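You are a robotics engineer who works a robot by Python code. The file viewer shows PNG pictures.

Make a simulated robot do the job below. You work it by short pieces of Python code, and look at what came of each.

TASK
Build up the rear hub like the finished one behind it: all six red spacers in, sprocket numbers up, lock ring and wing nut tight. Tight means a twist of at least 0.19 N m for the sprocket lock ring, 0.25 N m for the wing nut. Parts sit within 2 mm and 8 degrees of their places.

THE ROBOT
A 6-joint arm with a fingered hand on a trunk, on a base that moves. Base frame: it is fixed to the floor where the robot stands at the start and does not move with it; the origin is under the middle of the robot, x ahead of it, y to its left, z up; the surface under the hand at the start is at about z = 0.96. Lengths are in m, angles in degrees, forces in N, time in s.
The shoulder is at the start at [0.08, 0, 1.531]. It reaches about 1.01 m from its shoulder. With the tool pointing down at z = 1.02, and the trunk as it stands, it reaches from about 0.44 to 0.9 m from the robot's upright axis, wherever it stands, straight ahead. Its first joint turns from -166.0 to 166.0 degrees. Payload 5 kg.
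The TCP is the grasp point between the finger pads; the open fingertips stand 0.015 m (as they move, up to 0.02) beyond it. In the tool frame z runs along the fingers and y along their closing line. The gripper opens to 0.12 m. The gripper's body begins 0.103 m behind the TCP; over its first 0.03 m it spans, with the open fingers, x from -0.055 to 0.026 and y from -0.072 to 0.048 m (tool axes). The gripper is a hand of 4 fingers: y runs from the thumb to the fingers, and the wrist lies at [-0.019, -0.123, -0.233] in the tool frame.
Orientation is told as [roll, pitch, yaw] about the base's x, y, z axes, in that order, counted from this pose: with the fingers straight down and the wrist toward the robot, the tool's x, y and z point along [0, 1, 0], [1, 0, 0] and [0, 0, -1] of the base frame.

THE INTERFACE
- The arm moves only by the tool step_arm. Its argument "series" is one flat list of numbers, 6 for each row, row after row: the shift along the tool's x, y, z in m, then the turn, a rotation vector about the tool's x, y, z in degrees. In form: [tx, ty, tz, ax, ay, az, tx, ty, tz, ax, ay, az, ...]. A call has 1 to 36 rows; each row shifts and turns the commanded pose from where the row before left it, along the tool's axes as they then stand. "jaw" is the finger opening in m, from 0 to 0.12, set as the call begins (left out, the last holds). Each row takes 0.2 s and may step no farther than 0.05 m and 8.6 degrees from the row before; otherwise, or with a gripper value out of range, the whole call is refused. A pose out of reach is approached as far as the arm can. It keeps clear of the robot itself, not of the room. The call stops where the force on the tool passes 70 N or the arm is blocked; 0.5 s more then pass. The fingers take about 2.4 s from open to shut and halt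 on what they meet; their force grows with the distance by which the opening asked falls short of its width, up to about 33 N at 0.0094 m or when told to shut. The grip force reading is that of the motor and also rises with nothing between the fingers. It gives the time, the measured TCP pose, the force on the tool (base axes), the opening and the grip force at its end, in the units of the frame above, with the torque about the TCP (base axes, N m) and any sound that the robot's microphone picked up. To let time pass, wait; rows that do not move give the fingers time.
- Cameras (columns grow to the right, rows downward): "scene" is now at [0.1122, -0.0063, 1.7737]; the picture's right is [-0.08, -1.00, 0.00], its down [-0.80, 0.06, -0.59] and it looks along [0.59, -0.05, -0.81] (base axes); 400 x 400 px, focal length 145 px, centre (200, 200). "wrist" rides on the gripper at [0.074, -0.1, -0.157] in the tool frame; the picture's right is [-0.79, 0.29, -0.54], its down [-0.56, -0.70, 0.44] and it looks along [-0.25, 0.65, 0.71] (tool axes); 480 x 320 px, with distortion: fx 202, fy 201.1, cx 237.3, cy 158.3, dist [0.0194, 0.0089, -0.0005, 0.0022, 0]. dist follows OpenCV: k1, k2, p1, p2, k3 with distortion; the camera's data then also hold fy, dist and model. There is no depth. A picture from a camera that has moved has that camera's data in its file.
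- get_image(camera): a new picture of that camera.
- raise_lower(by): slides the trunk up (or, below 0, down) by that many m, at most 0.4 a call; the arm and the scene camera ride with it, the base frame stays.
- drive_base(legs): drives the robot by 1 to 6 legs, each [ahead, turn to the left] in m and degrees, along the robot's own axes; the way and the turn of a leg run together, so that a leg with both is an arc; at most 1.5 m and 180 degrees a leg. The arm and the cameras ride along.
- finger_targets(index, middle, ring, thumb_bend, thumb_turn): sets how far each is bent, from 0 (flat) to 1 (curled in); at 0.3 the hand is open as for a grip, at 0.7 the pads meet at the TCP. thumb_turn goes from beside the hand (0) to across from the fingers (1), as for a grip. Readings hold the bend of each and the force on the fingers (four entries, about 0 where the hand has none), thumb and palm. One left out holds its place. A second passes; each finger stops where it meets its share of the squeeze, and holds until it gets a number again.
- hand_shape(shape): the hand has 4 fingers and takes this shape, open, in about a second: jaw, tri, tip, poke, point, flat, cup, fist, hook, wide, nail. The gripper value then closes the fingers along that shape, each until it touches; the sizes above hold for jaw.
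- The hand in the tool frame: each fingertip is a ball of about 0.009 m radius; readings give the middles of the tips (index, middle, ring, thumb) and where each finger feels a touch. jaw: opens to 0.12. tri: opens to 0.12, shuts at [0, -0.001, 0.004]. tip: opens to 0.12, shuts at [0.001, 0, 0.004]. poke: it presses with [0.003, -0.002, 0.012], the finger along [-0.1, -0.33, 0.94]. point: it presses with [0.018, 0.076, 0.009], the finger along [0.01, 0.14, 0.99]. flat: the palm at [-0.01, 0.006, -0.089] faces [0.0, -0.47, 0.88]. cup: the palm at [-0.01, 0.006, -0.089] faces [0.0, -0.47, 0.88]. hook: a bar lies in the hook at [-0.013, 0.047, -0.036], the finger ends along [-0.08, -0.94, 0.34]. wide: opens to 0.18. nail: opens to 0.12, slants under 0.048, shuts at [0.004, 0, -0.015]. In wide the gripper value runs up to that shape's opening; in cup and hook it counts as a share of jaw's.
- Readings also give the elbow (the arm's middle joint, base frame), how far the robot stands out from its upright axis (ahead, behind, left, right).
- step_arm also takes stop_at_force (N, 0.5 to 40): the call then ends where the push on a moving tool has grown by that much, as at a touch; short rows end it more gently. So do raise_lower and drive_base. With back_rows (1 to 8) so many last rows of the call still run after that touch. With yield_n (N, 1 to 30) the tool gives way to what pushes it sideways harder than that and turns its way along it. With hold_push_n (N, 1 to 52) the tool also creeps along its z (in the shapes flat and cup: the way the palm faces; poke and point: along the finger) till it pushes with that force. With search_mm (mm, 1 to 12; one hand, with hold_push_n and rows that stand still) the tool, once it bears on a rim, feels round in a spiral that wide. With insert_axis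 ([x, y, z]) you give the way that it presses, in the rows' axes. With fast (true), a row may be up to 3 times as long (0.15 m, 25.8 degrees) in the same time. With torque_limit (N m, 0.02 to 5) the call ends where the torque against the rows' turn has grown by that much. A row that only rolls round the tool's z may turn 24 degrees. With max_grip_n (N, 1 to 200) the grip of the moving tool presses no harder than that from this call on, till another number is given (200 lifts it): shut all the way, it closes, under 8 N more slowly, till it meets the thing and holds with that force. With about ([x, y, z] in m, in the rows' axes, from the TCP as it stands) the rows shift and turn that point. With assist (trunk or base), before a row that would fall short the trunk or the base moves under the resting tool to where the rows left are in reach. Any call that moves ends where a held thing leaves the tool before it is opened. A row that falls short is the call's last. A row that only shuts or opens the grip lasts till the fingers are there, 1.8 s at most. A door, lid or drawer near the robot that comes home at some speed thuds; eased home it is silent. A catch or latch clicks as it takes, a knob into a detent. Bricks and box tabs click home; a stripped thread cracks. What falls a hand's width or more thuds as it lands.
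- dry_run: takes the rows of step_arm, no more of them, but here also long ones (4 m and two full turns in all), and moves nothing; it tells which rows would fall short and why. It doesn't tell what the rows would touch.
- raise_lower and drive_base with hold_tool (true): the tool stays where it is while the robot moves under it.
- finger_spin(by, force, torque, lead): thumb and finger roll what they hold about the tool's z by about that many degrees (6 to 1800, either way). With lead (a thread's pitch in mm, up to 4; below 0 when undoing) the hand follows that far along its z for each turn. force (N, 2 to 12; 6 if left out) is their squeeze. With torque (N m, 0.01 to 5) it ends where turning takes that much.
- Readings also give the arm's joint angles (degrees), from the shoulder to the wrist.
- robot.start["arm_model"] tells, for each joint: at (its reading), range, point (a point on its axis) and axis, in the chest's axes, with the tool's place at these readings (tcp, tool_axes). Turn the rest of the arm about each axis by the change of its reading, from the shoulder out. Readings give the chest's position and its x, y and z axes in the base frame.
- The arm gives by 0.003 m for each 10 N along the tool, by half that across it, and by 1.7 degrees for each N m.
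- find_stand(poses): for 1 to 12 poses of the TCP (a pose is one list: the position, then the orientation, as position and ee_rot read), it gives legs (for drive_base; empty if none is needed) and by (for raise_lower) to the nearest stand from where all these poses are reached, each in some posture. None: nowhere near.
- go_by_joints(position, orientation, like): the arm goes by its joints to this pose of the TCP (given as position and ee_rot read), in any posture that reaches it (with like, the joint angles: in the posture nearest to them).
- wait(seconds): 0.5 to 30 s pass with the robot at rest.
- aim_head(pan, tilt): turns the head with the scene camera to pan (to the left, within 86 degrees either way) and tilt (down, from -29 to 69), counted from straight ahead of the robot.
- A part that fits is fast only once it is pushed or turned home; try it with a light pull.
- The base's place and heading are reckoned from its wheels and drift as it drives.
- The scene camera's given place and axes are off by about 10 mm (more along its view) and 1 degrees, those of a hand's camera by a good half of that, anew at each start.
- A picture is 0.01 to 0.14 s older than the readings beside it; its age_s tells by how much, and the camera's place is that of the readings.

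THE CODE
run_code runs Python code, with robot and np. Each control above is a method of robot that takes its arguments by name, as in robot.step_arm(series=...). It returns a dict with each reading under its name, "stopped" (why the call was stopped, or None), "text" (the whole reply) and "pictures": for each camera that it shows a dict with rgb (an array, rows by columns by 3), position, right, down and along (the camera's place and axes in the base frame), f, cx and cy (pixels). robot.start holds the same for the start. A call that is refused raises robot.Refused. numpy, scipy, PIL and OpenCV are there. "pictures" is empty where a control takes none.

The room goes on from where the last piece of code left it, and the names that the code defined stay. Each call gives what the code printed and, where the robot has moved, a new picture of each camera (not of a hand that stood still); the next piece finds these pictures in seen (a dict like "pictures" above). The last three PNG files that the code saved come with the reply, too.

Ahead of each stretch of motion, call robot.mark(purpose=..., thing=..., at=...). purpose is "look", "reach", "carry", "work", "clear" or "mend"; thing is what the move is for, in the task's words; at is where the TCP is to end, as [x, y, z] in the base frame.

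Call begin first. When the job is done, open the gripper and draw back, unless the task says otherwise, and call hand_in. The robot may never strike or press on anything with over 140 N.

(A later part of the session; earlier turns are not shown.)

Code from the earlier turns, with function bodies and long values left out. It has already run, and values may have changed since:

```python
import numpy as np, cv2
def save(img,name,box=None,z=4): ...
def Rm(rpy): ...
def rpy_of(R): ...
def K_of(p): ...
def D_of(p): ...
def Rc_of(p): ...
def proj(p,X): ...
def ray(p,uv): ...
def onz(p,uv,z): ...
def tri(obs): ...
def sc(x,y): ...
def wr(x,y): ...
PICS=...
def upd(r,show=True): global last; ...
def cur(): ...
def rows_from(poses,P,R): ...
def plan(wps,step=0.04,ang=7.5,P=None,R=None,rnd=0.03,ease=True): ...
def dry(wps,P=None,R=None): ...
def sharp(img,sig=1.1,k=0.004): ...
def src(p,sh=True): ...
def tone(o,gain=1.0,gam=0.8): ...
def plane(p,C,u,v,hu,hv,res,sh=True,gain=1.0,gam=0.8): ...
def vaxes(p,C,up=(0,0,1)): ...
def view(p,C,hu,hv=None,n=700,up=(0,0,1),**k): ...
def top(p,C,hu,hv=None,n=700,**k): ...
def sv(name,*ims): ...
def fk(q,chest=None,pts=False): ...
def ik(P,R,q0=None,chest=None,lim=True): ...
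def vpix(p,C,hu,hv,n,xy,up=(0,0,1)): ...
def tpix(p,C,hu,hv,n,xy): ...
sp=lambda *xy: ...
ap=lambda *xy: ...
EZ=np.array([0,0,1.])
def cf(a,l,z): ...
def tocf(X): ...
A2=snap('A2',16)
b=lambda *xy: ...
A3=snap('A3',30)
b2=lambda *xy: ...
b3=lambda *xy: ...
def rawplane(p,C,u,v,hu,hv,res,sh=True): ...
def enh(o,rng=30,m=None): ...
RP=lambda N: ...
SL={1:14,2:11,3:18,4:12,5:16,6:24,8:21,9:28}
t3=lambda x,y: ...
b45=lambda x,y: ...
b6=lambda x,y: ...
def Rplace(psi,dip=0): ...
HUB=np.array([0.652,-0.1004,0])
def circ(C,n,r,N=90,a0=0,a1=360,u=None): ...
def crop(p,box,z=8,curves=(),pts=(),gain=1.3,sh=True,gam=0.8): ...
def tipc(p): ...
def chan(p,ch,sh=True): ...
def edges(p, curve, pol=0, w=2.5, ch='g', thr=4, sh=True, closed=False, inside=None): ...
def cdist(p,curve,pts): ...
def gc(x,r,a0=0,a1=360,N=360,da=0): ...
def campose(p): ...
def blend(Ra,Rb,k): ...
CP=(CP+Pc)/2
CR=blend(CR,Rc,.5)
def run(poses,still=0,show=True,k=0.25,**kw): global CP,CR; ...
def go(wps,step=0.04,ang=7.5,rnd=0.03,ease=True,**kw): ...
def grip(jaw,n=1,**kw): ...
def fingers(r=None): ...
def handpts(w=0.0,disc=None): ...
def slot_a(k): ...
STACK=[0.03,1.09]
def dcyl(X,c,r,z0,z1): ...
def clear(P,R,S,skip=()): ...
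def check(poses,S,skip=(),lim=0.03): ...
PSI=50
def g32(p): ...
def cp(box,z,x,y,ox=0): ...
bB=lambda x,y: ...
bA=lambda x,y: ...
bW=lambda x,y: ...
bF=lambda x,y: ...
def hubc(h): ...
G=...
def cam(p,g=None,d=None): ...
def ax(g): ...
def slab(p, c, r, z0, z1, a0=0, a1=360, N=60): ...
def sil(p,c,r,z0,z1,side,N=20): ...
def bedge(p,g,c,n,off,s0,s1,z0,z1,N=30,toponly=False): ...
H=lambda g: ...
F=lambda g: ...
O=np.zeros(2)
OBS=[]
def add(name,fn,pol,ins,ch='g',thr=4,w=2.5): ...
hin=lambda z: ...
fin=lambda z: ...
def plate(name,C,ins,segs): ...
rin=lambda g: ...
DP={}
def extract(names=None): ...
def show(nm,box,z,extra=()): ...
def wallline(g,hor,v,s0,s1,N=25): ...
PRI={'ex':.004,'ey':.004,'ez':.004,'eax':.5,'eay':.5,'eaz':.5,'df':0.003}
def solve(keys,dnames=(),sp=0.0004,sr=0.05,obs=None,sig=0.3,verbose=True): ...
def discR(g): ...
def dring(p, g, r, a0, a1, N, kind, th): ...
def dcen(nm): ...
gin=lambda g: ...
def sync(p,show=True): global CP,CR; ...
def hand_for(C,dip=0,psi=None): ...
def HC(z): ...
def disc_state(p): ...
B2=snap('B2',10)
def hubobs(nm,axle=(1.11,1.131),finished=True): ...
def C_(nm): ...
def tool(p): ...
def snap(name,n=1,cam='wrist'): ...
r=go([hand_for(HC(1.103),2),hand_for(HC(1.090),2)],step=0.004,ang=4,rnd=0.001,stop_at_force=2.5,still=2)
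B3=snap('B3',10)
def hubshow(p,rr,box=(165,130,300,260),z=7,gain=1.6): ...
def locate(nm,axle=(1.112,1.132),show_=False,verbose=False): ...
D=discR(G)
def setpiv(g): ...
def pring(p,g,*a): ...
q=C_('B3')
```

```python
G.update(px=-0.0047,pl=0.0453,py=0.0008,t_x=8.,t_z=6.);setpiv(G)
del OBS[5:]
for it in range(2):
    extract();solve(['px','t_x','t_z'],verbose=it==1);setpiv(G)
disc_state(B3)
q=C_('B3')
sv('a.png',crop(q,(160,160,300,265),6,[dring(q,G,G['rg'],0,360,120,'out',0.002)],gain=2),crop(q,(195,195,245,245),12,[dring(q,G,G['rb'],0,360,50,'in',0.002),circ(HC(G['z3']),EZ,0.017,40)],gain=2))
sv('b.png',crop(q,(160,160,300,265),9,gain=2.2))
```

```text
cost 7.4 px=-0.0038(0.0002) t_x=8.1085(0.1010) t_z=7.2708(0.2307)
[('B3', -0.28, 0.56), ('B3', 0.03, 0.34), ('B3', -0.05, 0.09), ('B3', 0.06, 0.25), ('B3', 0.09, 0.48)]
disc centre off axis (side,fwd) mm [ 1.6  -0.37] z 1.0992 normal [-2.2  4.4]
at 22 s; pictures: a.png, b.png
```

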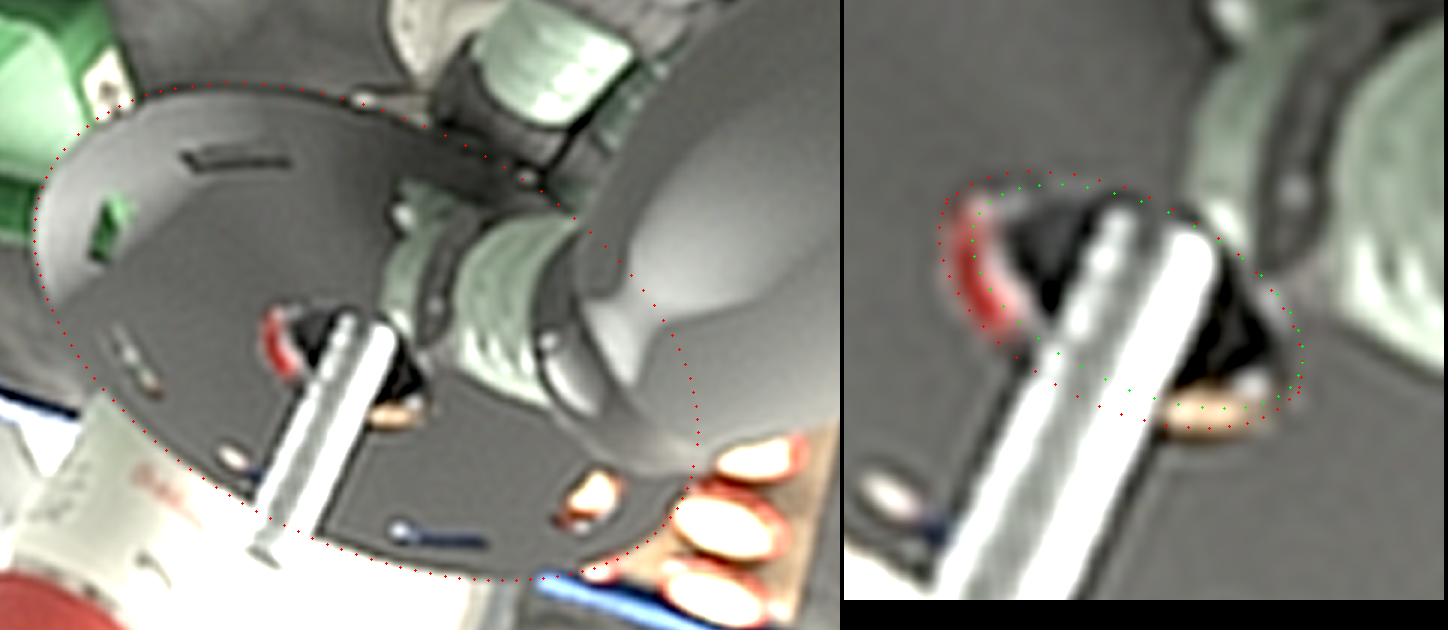

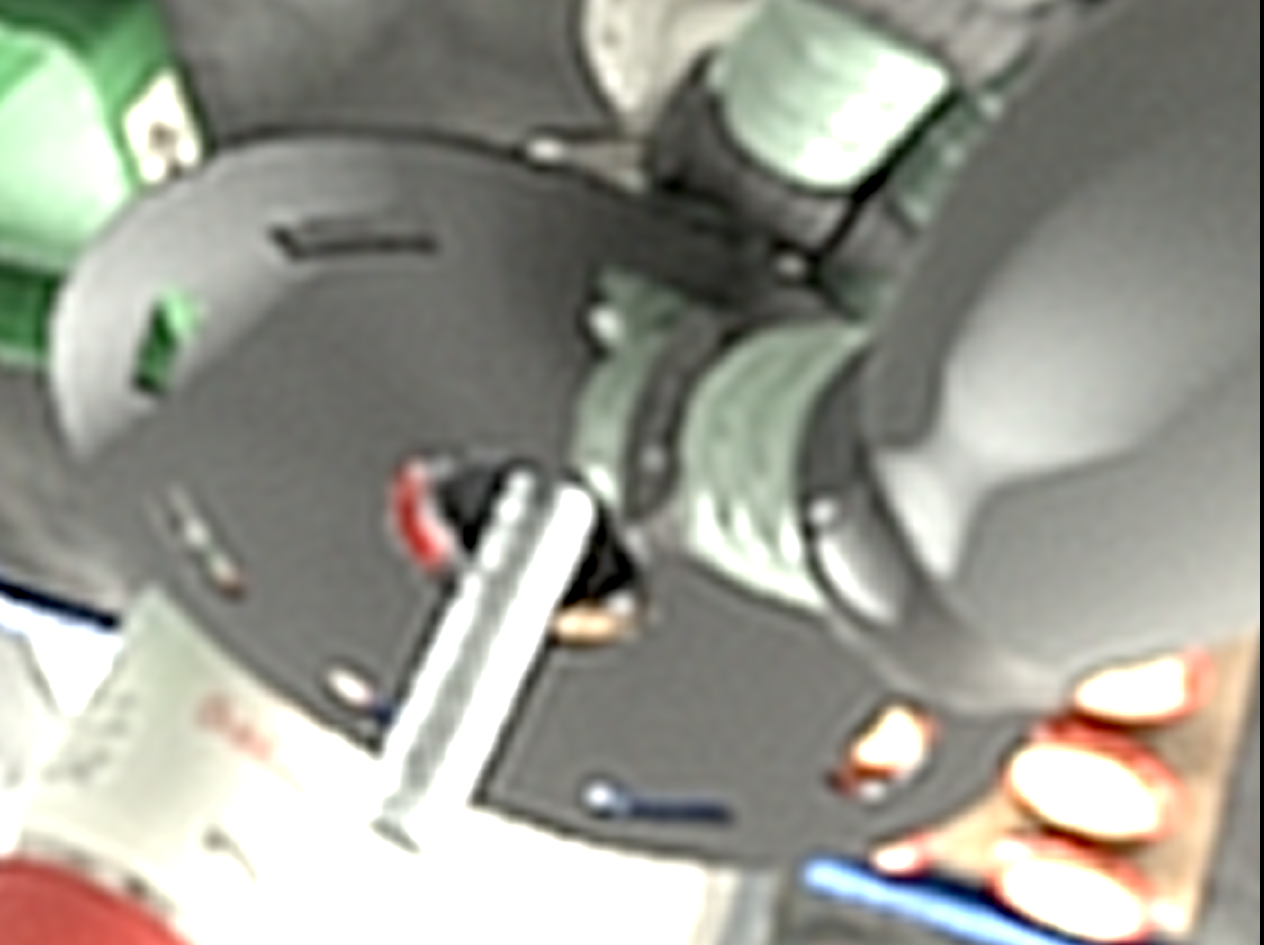

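```python
RP_=Rplace(PSI)
def nudge(side=0,fwd=0,up=0,step=0.002,**kw):
    return go([(CP+RP_[:,0]*side/1000+RP_[:,2]*fwd/1000+EZ*up/1000,CR)],step=step,ease=False,k=0,**kw)
sync(B3)
r=nudge(-1.6,-0.8,0,still=2);print(r.get('mean force'))
B4=snap('B4',10);locate('B4')
Pa,Ra=tool(B3);Pb,Rb=tool(B4);print('moved',(RP_.T@(Pb-Pa)*1000).round(2))
q=C_('B4')
sv('a.png',crop(q,(160,160,300,265),6,[dring(q,G,G['rg'],0,360,120,'out',0.002)],gain=2),crop(q,(195,195,245,245),12,[circ(HC(G['z3']),EZ,0.017,40)],gain=2))
```

```text
cam-pose minus cmd [-0.62  2.06 -0.96] [-0.02 -0.01  0.13]
t 23.0 cf [0.6225 0.0655 1.0982] rpy [53.9, 83.8, -94.1] err mm [ 0.7 -0.1  1.7] [ 0.  0. -0.] F [-1.5, -0.8, 0.3] T [-0.01, 0.01, -0.04] w 0.0 g 20.7 stop: None
[-0.59, -0.55, 0.5]
B4 pose corr [-0.88 -0.57 -0.3 ] [-0.11 -0.06  0.07]
moved [-2.54 -0.08  0.1 ]
at 23 s; pictures: scene, wrist, a.png
```

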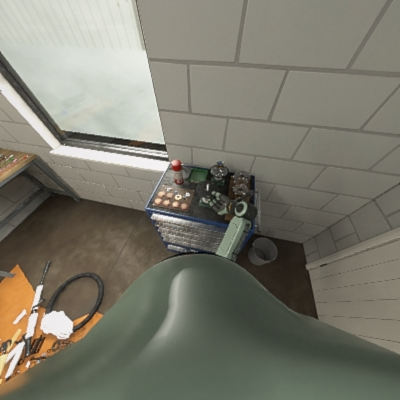

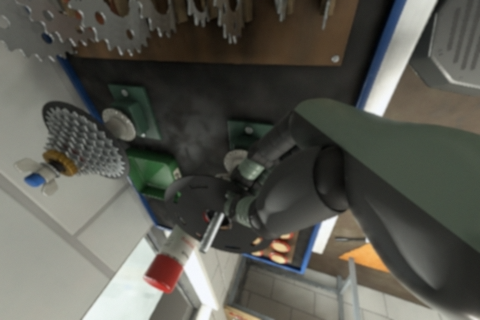

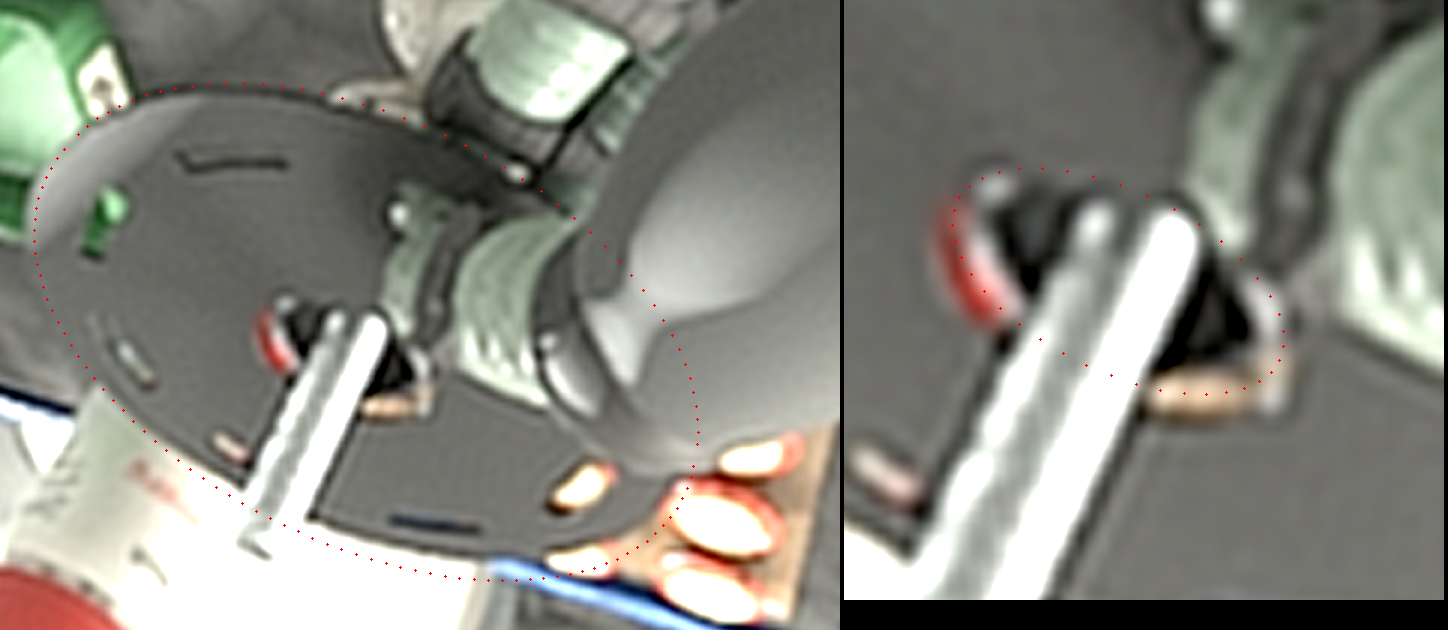

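```python
sync(B4)
r=nudge(0.4,-2.5,0,still=2);print(r.get('mean force'))
B5=snap('B5',10);locate('B5')
Pa,Ra=tool(B4);Pb,Rb=tool(B5);print('moved',(RP_.T@(Pb-Pa)*1000).round(2))
q=C_('B5');G.update(px=-0.0047,t_x=1.6,t_z=5.2);setpiv(G);disc_state(B5)
sv('a.png',crop(q,(160,160,300,265),6,[dring(q,G,G['rg'],0,360,120,'out',0.002)],gain=2),crop(q,(195,195,245,245),12,[circ(HC(G['z3']),EZ,0.017,40)],gain=2))
```

```text
cam-pose minus cmd [0.27 1.27 0.08] [-0.07 -0.   -0.09]
t 23.9 cf [0.6233 0.0651 1.0961] rpy [53.6, 83.7, -94.5] err mm [ 3.  -0.3 -0.5] [ 0.   0.1 -0. ] F [0.3, -1.4, -0.5] T [-0.02, -0.02, -0.04] w 0.0 g 20.2 stop: None
[0.83, 0.24, -0.34]
B5 pose corr [ 0.89 -1.1   0.18] [-0.1  -0.13 -0.04]
moved [ 0.33  0.16 -1.41]
disc centre off axis (side,fwd) mm [-1.32 -1.55] z 1.0938 normal [-0.1 -2.1]
at 24 s; pictures: scene, wrist, a.png
```

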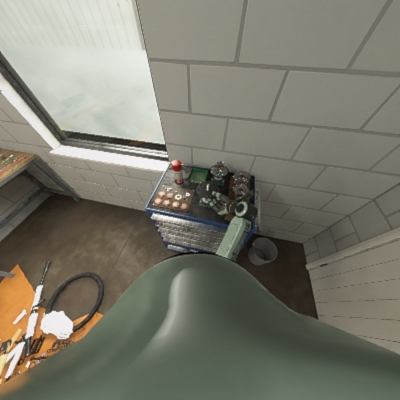

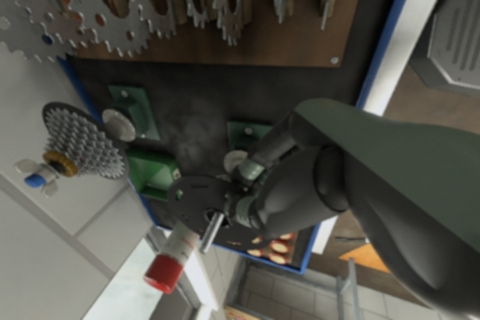

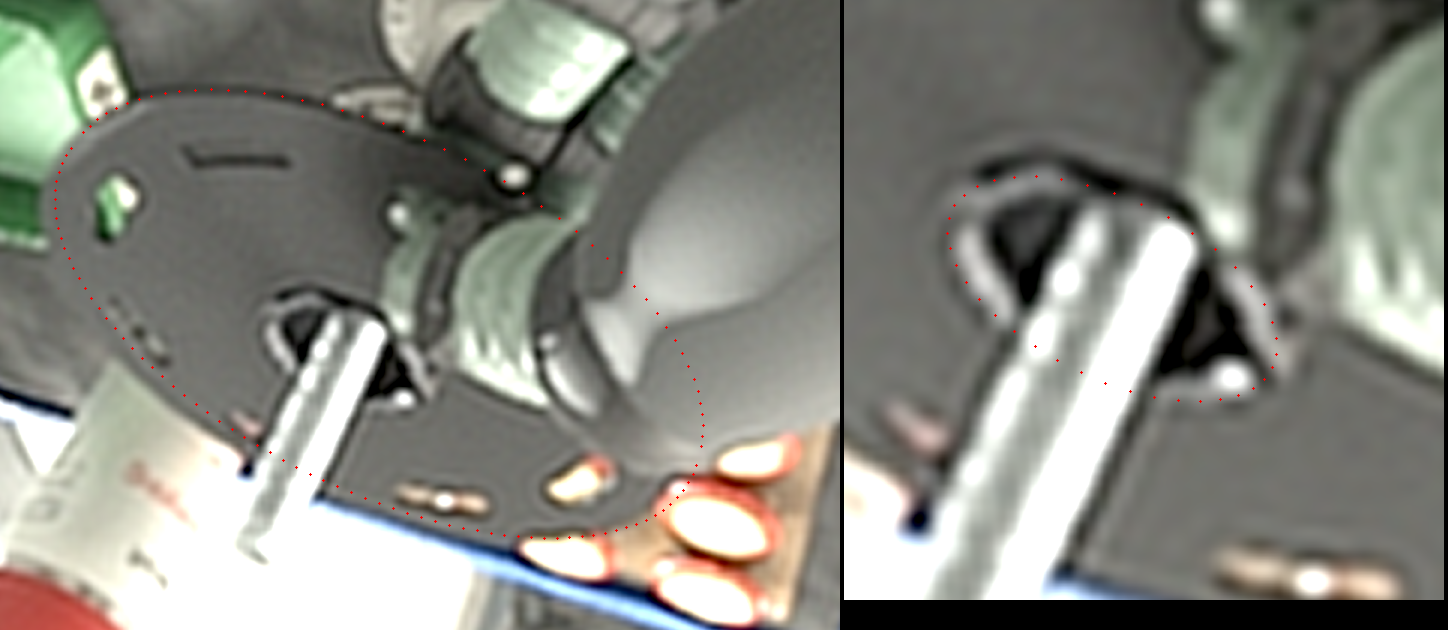

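```python
sync(B5)
r=nudge(0.2,0.2,-30,step=0.005,stop_at_force=4,still=2);print(r.get('mean force'))
B6=snap('B6',10);locate('B6',axle=(1.105,1.13))
q=C_('B6');disc_state(B6);fingers()
sv('a.png',crop(q,(160,160,300,290),6,[dring(q,G,G['rg'],0,360,120,'out',0.002),circ(HC(G['z3']),EZ,0.017,40),circ(HC(1.063),EZ,G['rg'],90)],gain=2))
```

```text
cam-pose minus cmd [ 0.89  0.64 -0.16] [-0.03  0.05  0.04]
t 26.2 cf [0.6218 0.0624 1.0681] rpy [53.6, 83.7, -94.5] err mm [-0.5 -3.   1.6] [ 0.   0.  -0.1] F [-1.4, -0.5, -0.2] T [0.0, 0.03, -0.03] w 0.0 g 19.7 stop: None
[0.42, 0.3, -0.41]
B6 pose corr [ 0.66 -0.46 -1.83] [-0.13 -0.08  0.02]
disc centre off axis (side,fwd) mm [-1.35 -1.97] z 1.0641 normal [-0.1 -2. ]
   bend: [0.71, 0.71, 0.71, 0.7, 1.0]
   finger forces: [13.7, 2.9, 2.7, 0.0, 18.8, 0.0]
   fingertips: [[0.0091, 0.0063, 0.0046], [-0.0131, 0.0071, 0.0041], [-0.0347, 0.005, 0.0], [0.0011, -0.0073, 0.0025]]
   touch: [[0.0094, 0.0009, 0.0044], [-0.0132, -0.0012, 0.002], [-0.0354, -0.0018, -0.0003], [0.0005, -0.0004, 0.0039]]
   joint angles: [34.7, 5.2, 0.0, 112.4, 42.4, -89.4, 121.5]
at 26 s; pictures: scene, wrist, a.png
```

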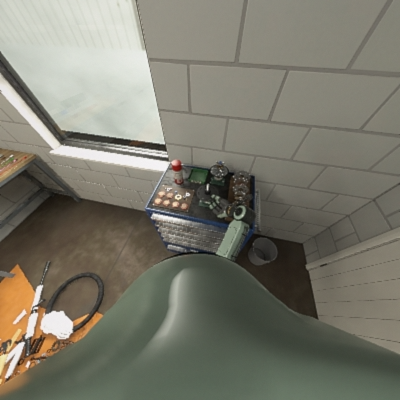

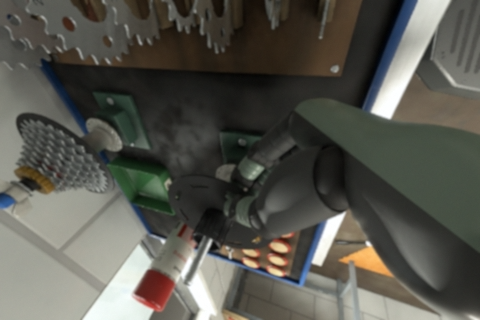

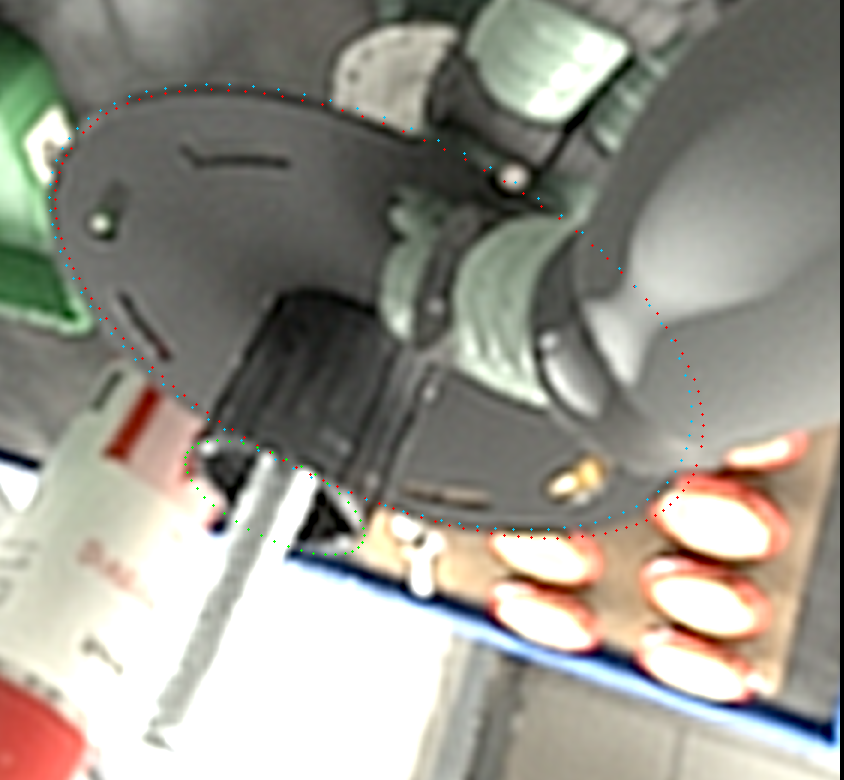

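```python
NS=[28,24,21,18,16,14,12,11]
def layers(z0=1.0651,dz=0.0048,c=None): return [circ(np.r_[F(G) if c is None else c,z0+k*dz],EZ,RP(N)+0.003,100) for k,N in enumerate(NS)]
sv('a.png',crop(C_('A5'),(0,70,140,270),5,layers()),crop(C_('A4'),(0,100,140,270),5,layers()))
sv('b.png',view(C_('B6'),np.r_[F(G),1.095],0.075,0.05,n=1400,gain=1.3))
sv('c.png',view(C_('A5'),np.r_[F(G),1.085],0.075,0.06,n=1300,gain=1.5))
```

```text
at 26 s; pictures: a.png, b.png, c.png
```

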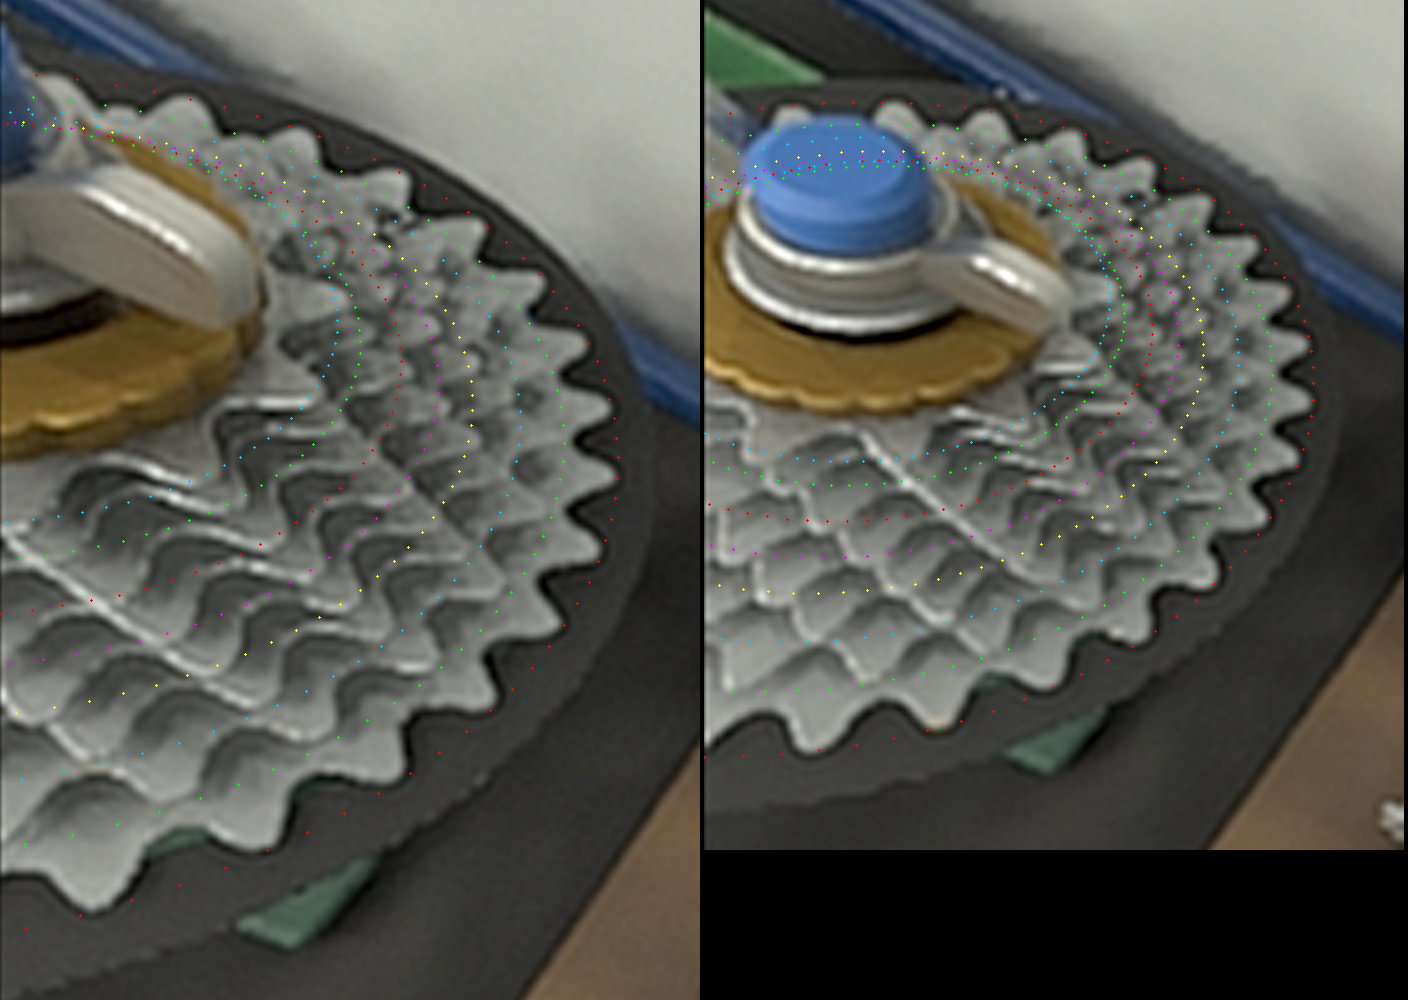

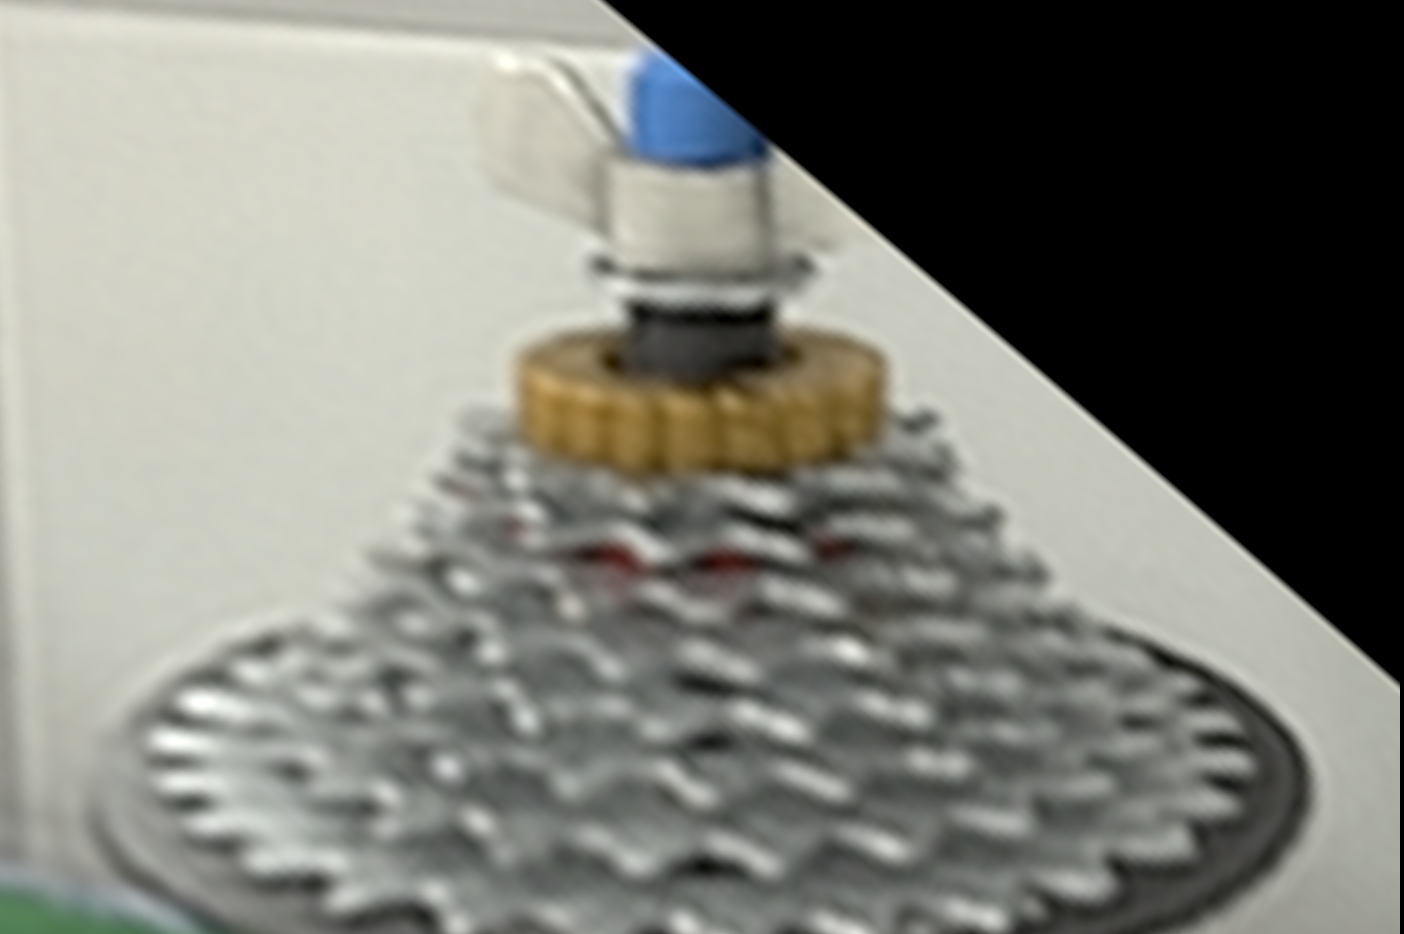

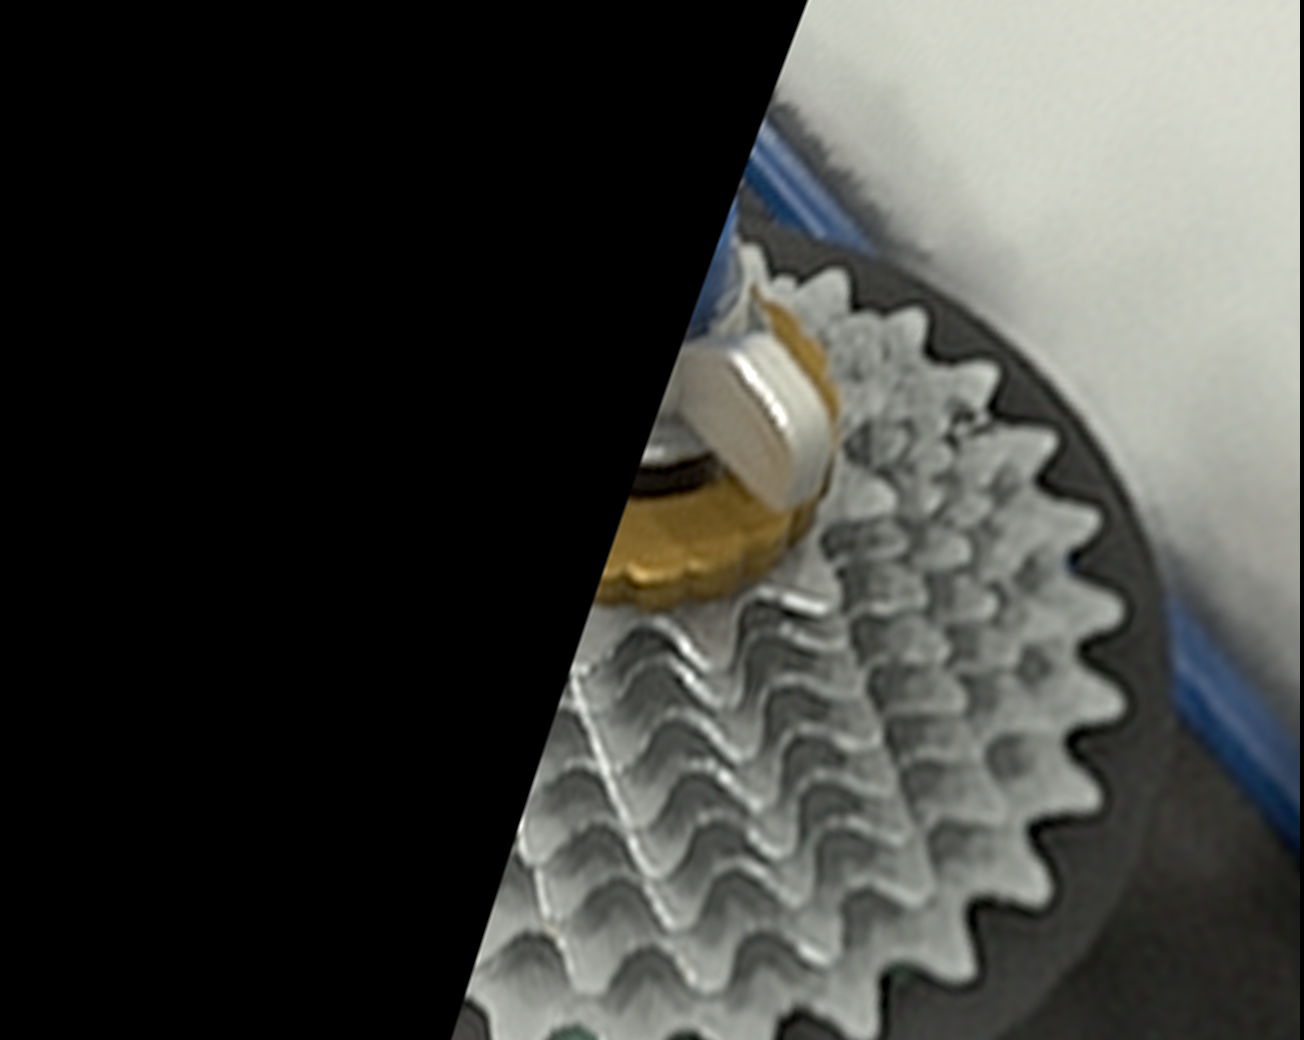

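```python
YAW=G['yaw'];E1,E2=ax(G);RD=Rm([0,0,YAW]);PSI=50;RP_=Rplace(PSI)
def outline(N,M=12,tip=0.0028,root=0.0038):
    t=np.arange(N*M)/M;ph=(t%1);u=np.abs(ph-.5)*2 # 1 at the tooth, 0 in the gap
    r=RP(N)-root+(tip+root)*np.clip(u,0,1)**1.6
    r=np.minimum(r*1.0+0.0006*(u>.8),RP(N)+tip)
    return r,t*2*np.pi/N
def spr(C,u,v,N,M=12):
    r,a=outline(N,M);return np.array(C)+r[:,None]*(np.cos(a)[:,None]*u+np.sin(a)[:,None]*v)
def holes(C,u,v,rh,r=0.003):
    return np.vstack([circ(np.array(C)+rh*(np.cos(a)*u+np.sin(a)*v),np.cross(u,v),r,10) for a in np.radians(np.arange(30,360,60))])
h=lambda p,*a:(C_(p),np.array(a))
b2=lambda *xy: vpix(A2,cf0(0.65,-0.084,1.01),.12,.11,1100,xy)
def cf0(a,l,z):
    y=np.radians(-18);return np.array([a*np.cos(y)-l*np.sin(y),a*np.sin(y)+l*np.cos(y),z])
b3=lambda *xy: vpix(A3,cf0(0.76,-0.095,1.01),.14,.13,1100,xy)
c4=lambda *xy: cp((120,180),8,*xy); c5=lambda *xy: cp((130,130),5,*xy)
for n,ob in [('24 h1',[('A2',b2(306,258)),('A3',b3(428,525))]),('24 h2',[('A2',b2(351,150)),('A3',b3(481,411))]),('24 h3',[('A2',b2(466,128)),('A3',b3(597,368))]),('24 h4',[('A2',b2(522,210)),('A3',b3(641,435))]),
  ('28 h1',[('A2',b2(195,85)),('A3',b3(234,289)),('A4',c4(348,418)),('A5',c5(228,510))]),('28 h2',[('A3',b3(276,176)),('A4',c4(522,440)),('A5',c5(366,523))]),('28 h3',[('A3',b3(387,146)),('A4',c4(717,549)),('A5',c5(516,608))]),
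  ('21 h2',[('A2',b2(283,80)),('A3',b3(350,293))]),('16 bore',[('A2',b2(468,347)),('A3',b3(622,607))]),('18 bore',[('A2',b2(592,494)),('A3',b3(857,842))])]:
    X,e=tri([(C_(a),b_) for a,b_ in ob]);print(n,tocf(X),np.abs(e).max())
sv('a.png',plane(C_('A4'),cf(0.85,-0.095,1.02),-E2,-E1,0.07,0.09,0.0002,gain=1.5),plane(C_('A1'),cf(0.68,-0.095,1.0),-E2,-E1,0.07,0.09,0.0002,gain=1.5))
sv('b.png',plane(C_('B6'),cf(0.67,-0.085,0.99),-E2,-E1,0.06,0.12,0.00024,gain=1.5),plane(C_('B2'),cf(0.67,-0.085,0.99),-E2,-E1,0.06,0.12,0.00024,gain=1.5))
```

```text
24 h1 [ 0.7657 -0.0652  1.0165] 0.12
24 h2 [ 0.7649 -0.0809  1.0452] 0.02
24 h3 [ 0.7637 -0.1127  1.0459] 0.27
24 h4 [ 0.7641 -0.1289  1.0181] 0.53
28 h1 [ 0.8783 -0.0609  1.0255] 0.51
28 h2 [ 0.8787 -0.0794  1.056 ] 0.31
28 h3 [ 0.8784 -0.1144  1.0565] 0.49
21 h2 [ 0.8379 -0.0816  1.0382] 0.22
16 bore [ 0.73   -0.0983  0.9999] 0.09
18 bore [ 0.6518 -0.097   1.0071] 0.45
at 26 s; pictures: a.png, b.png
```

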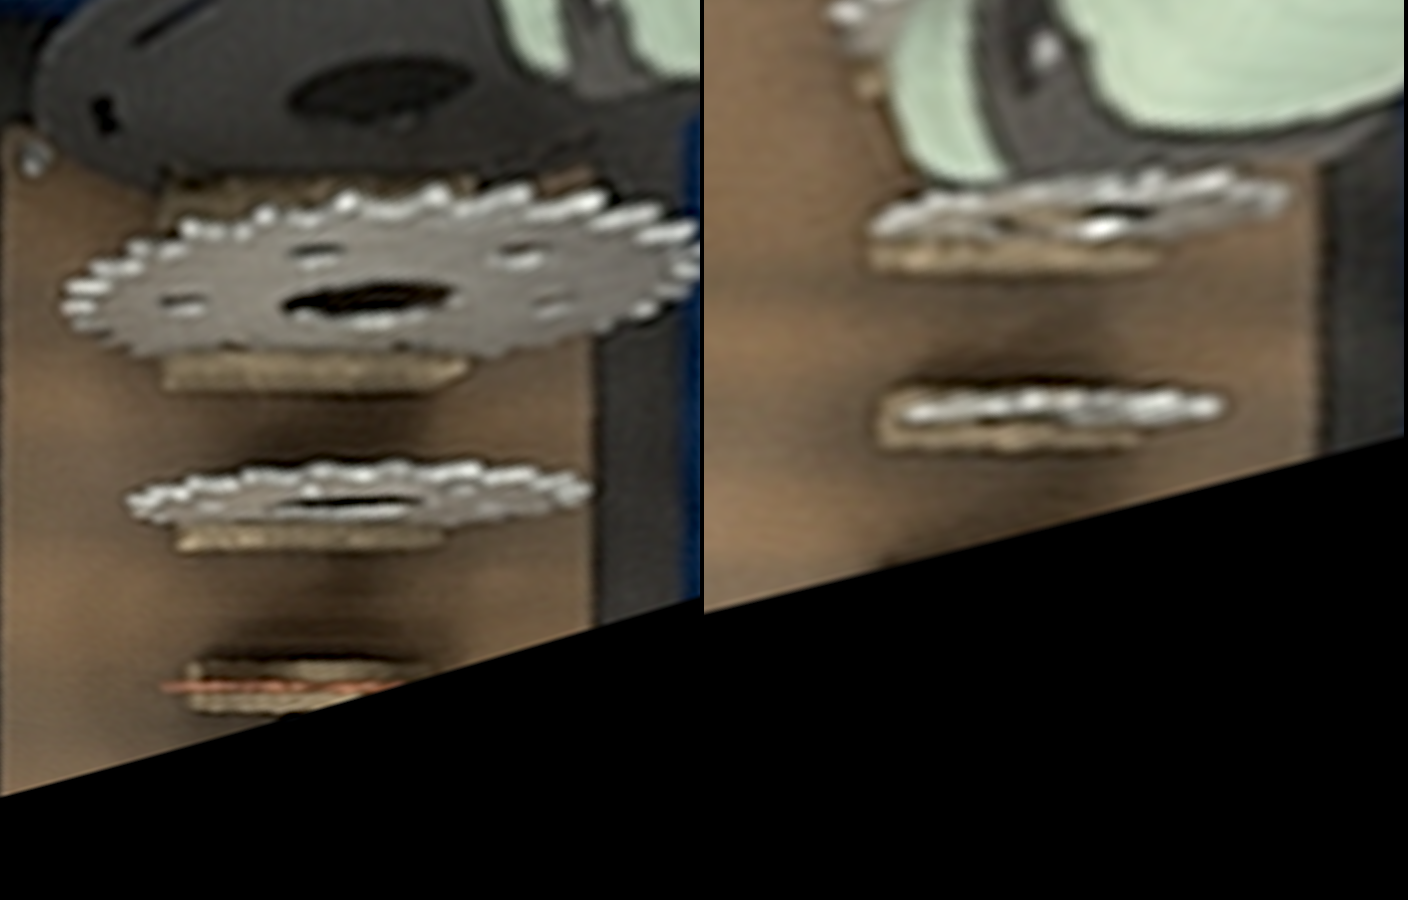

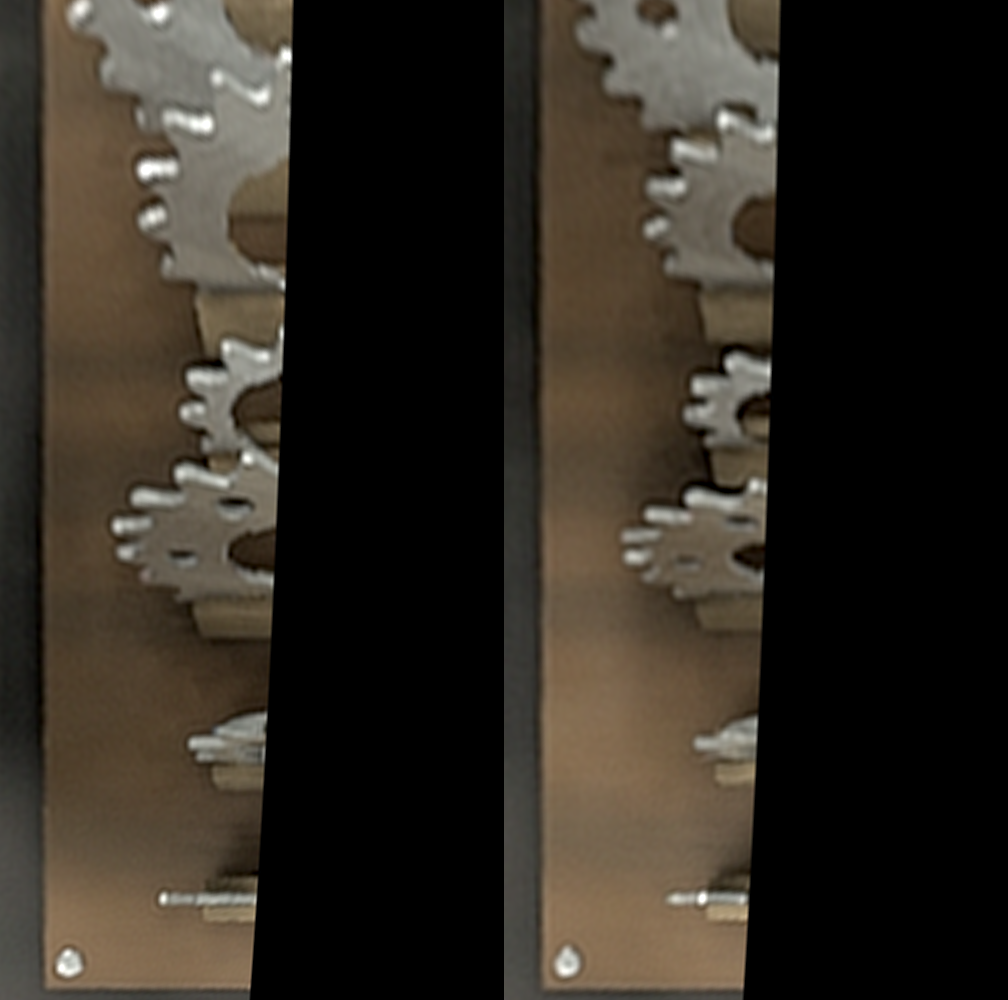

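```python
def slot_a(k): return 0.8024+(k-7)*0.03807
RACK_L=-0.097
HUB[:2]=H(G)
def slot_c(k): return cf(slot_a(k),RACK_L,0.9689+RP(SL[k]))
sync(B6)
def pre_rack(k,rg_,side=0.003,up=0.035):
    T=slot_c(k)+EZ*(rg_+0.004)+E2*side
    return T,T+EZ*up
T,Tpre=pre_rack(9,0.040,up=0.045)
back=CP-RP_[:,2]*0.042
poses1=plan([(back,CR)],0.015,P=CP,R=CR)
poses2=plan([(back-RP_[:,2]*0.012+EZ*0.085,blend(CR,RD,0.08)),(cf(0.74,-0.04,1.19),blend(CR,RD,0.6)),(Tpre+EZ*0.03,RD),(Tpre,RD)],0.04,8.0,P=back,R=CR,rnd=0.025)
STACK[:]=[0.067,1.064]
check(poses1+poses2,handpts(0.018))
robot.mark(purpose='clear',thing='spoke guard',at=list(back))
r=grip(0.018)
r=run(poses1,stop_at_force=5)
if not r['stopped']:
    robot.mark(purpose='reach',thing='28 tooth sprocket',at=list(T))
    r=run(poses2)
    C1=snap('C1',8)
    def rackshow(nm,k,box=(130,170,290,320),z=6):
        q=C_(nm);c=slot_c(k)-E1*0.0009;N=SL[k]
        cur_=[spr(c,EZ,E2,N,8),circ(c,E1,0.0185,30)]
        if N>=18: cur_.append(holes(c,EZ,E2,RH[N]))
        return crop(q,box,z,cur_,gain=1.5)
    RH={28:0.0353,24:0.0319,21:0.0295,18:0.027}
    sv('a.png',rackshow('C1',9))
```

```text
cam-pose minus cmd [-0.66 -0.13  0.25] [ 0.04 -0.11 -0.02]
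rows 25 near: {'hub': (-0.02, 0), 's9': (0.019, 24)} ik err 0.0 q end [ 29.  56.   0.  52.   7. -71. -12.] max dq [2. 4. 0. 5. 3. 7. 8.]
t 27.6 cf [0.6219 0.0602 1.0682] rpy [53.8, 83.7, -94.3] err mm [ 0.1 -2.8  1.5] [-0.   0.1 -0.1] F [-0.2, -0.5, 0.0] T [0.0, -0.03, -0.01] w 0.0177 g 0.2 stop: None
t 29.8 cf [0.5951 0.0289 1.067 ] rpy [53.5, 83.7, -94.4] err mm [ 0.5 -2.1  0.3] [-0.   0.1  0.1] F [-0.8, -0.6, -0.8] T [-0.05, 0.02, 0.01] w 0.0179 g 0.0 stop: None
t 34.4 cf [ 0.8793 -0.0946  1.1138] rpy [0.1, 0.4, -17.7] err mm [ 0.6 -0.8 -0.8] [0.2 0.4 0.1] F [-0.3, 0.8, 0.6] T [-0.01, 0.01, -0.01] w 0.0179 g 0.1 stop: None
at 34 s; pictures: scene, wrist, a.png
```

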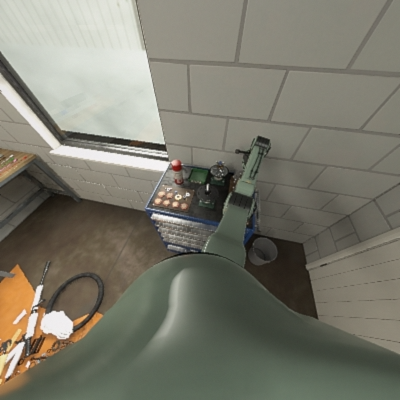

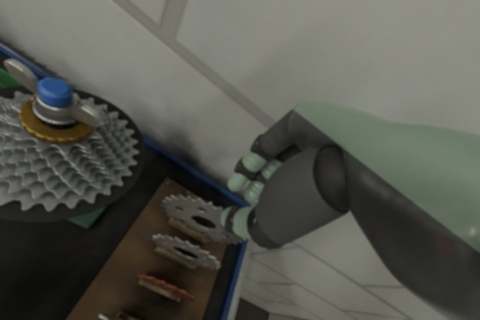

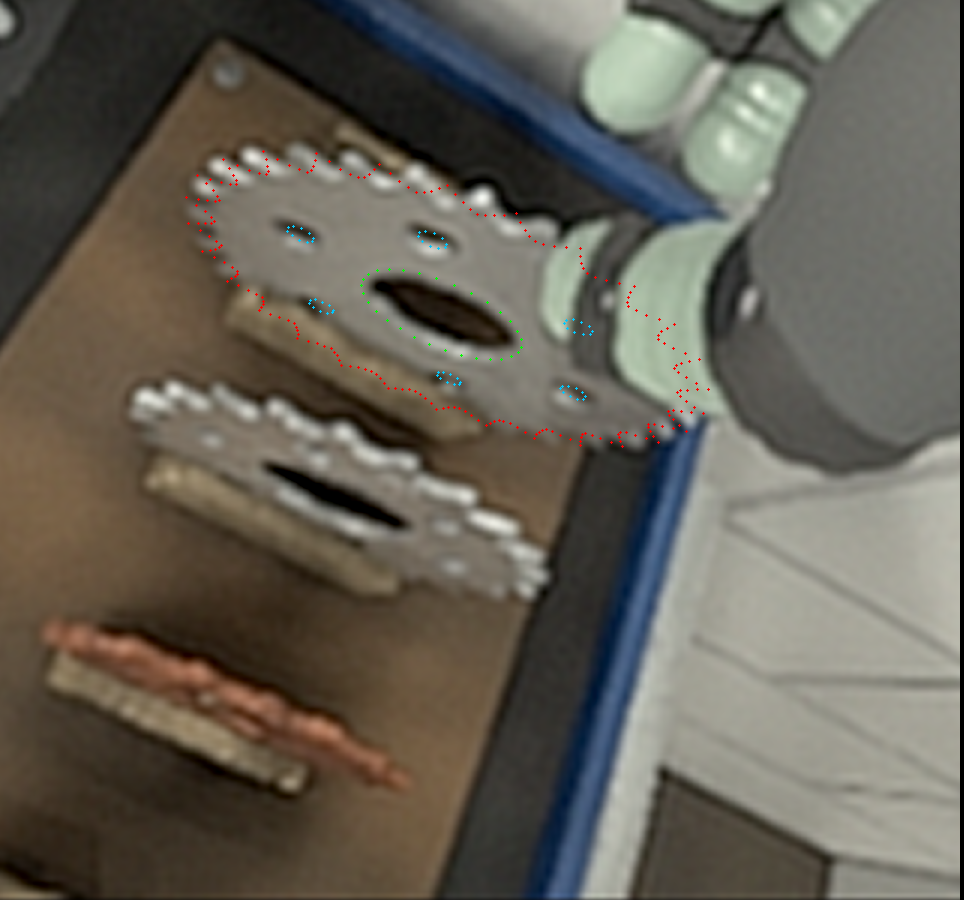

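```python
def locate_rack(nm,verbose=False):
    OBS.clear();a=tocf(tool(PICS[nm])[0])[0]
    add(nm,lambda p,g:bedge(p,g,O,'l',g['bl'],max(.56,a-.16),min(.93,a+.15),g['zb']-.005,g['zb'],40,True),-1,rin,'red',1.5)
    for a0 in range(-180,180,60): add(nm,lambda p,g,a0=a0:slab(p,F(g),g['rg'],g['zg']-.002,g['zg'],a0,a0+60,24),0,fin('zg'),thr=1.5,w=2.5)
    for it in range(2):
        extract();solve([],[nm],sp=0.0007,sr=0.08,verbose=verbose and it==1)
        for o in OBS:o['w']=1.5
    print(nm,'pose corr',(DP[nm][:3]*1000).round(2),DP[nm][3:].round(2))
def inhand_from_rack(nm,k):
    q=C_(nm);P,R=tool(q);Pr=np.array(PICS[nm]['rd']['position'])
    c=R.T@(slot_c(k)-P);print('disc centre in tool mm',(c*1000).round(2),' by reading',(R.T@(slot_c(k)-Pr)*1000).round(2));return c
locate_rack('C1');sync(C1)
r=go([(T,RD)],step=0.02,stop_at_force=4)
r=grip(0.0,max_grip_n=25);fingers()
C2=snap('C2',8);locate_rack('C2',True);c=inhand_from_rack('C2',9)
sv('a.png',rackshow('C2',9))
```

```text
C1 pose corr [ 0.52  0.06 -0.23] [-0.02 -0.01  0.01]
cam-pose minus cmd [ 0.26 -1.06 -1.  ] [ 0.13  0.34 -0.1 ]
t 36.5 cf [ 0.8774 -0.095   1.0709] rpy [-0.1, -0.2, -17.9] err mm [-1.4 -0.6  1.3] [-0.2 -0.2 -0.1] F [0.4, -0.1, 0.4] T [0.01, -0.04, -0.06] w 0.0179 g 0.1 stop: None
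t 37.8 cf [ 0.8775 -0.0953  1.0704] rpy [-0.2, -0.2, -17.8] err mm [-1.  -0.7  0.5] [-0.2 -0.1  0. ] F [-0.6, -0.6, 0.5] T [-0.06, 0.02, 0.09] w 0.0001 g 25.1 stop: None
   bend: [0.7, 0.7, 0.7, 0.7, 1.0]
   finger forces: [5.3, 4.9, 2.9, 0.1, 13.2, 0.1]
   fingertips: [[0.0076, 0.0071, 0.0042], [-0.0152, 0.007, 0.0053], [-0.037, 0.0073, 0.0008], [0.0002, -0.0087, 0.0028]]
   touch: [[0.0074, 0.0001, 0.0044], [-0.0133, 0.0, 0.0047], [-0.0359, -0.0002, 0.0013], [0.0002, -0.0004, 0.0037]]
   joint angles: [29.3, 53.9, 0.0, 47.8, 7.5, -65.2, -12.5]
cost 14.6 
C2 [ 0.43  1.37 -1.08] [0.03 0.03 0.03]
[('C2', 0.03, 0.18), ('C2', -0.12, 0.62), ('C2', -0.14, 0.44), ('C2', -0.01, 0.37), ('C2', -0.07, 0.29), ('C2', -0.06, 0.67)]
C2 pose corr [ 0.43  1.37 -1.08] [0.03 0.03 0.03]
disc centre in tool mm [-1.56  0.04 44.97]  by reading [-1.6   0.89 44.79]
at 38 s; pictures: scene, wrist, a.png
```

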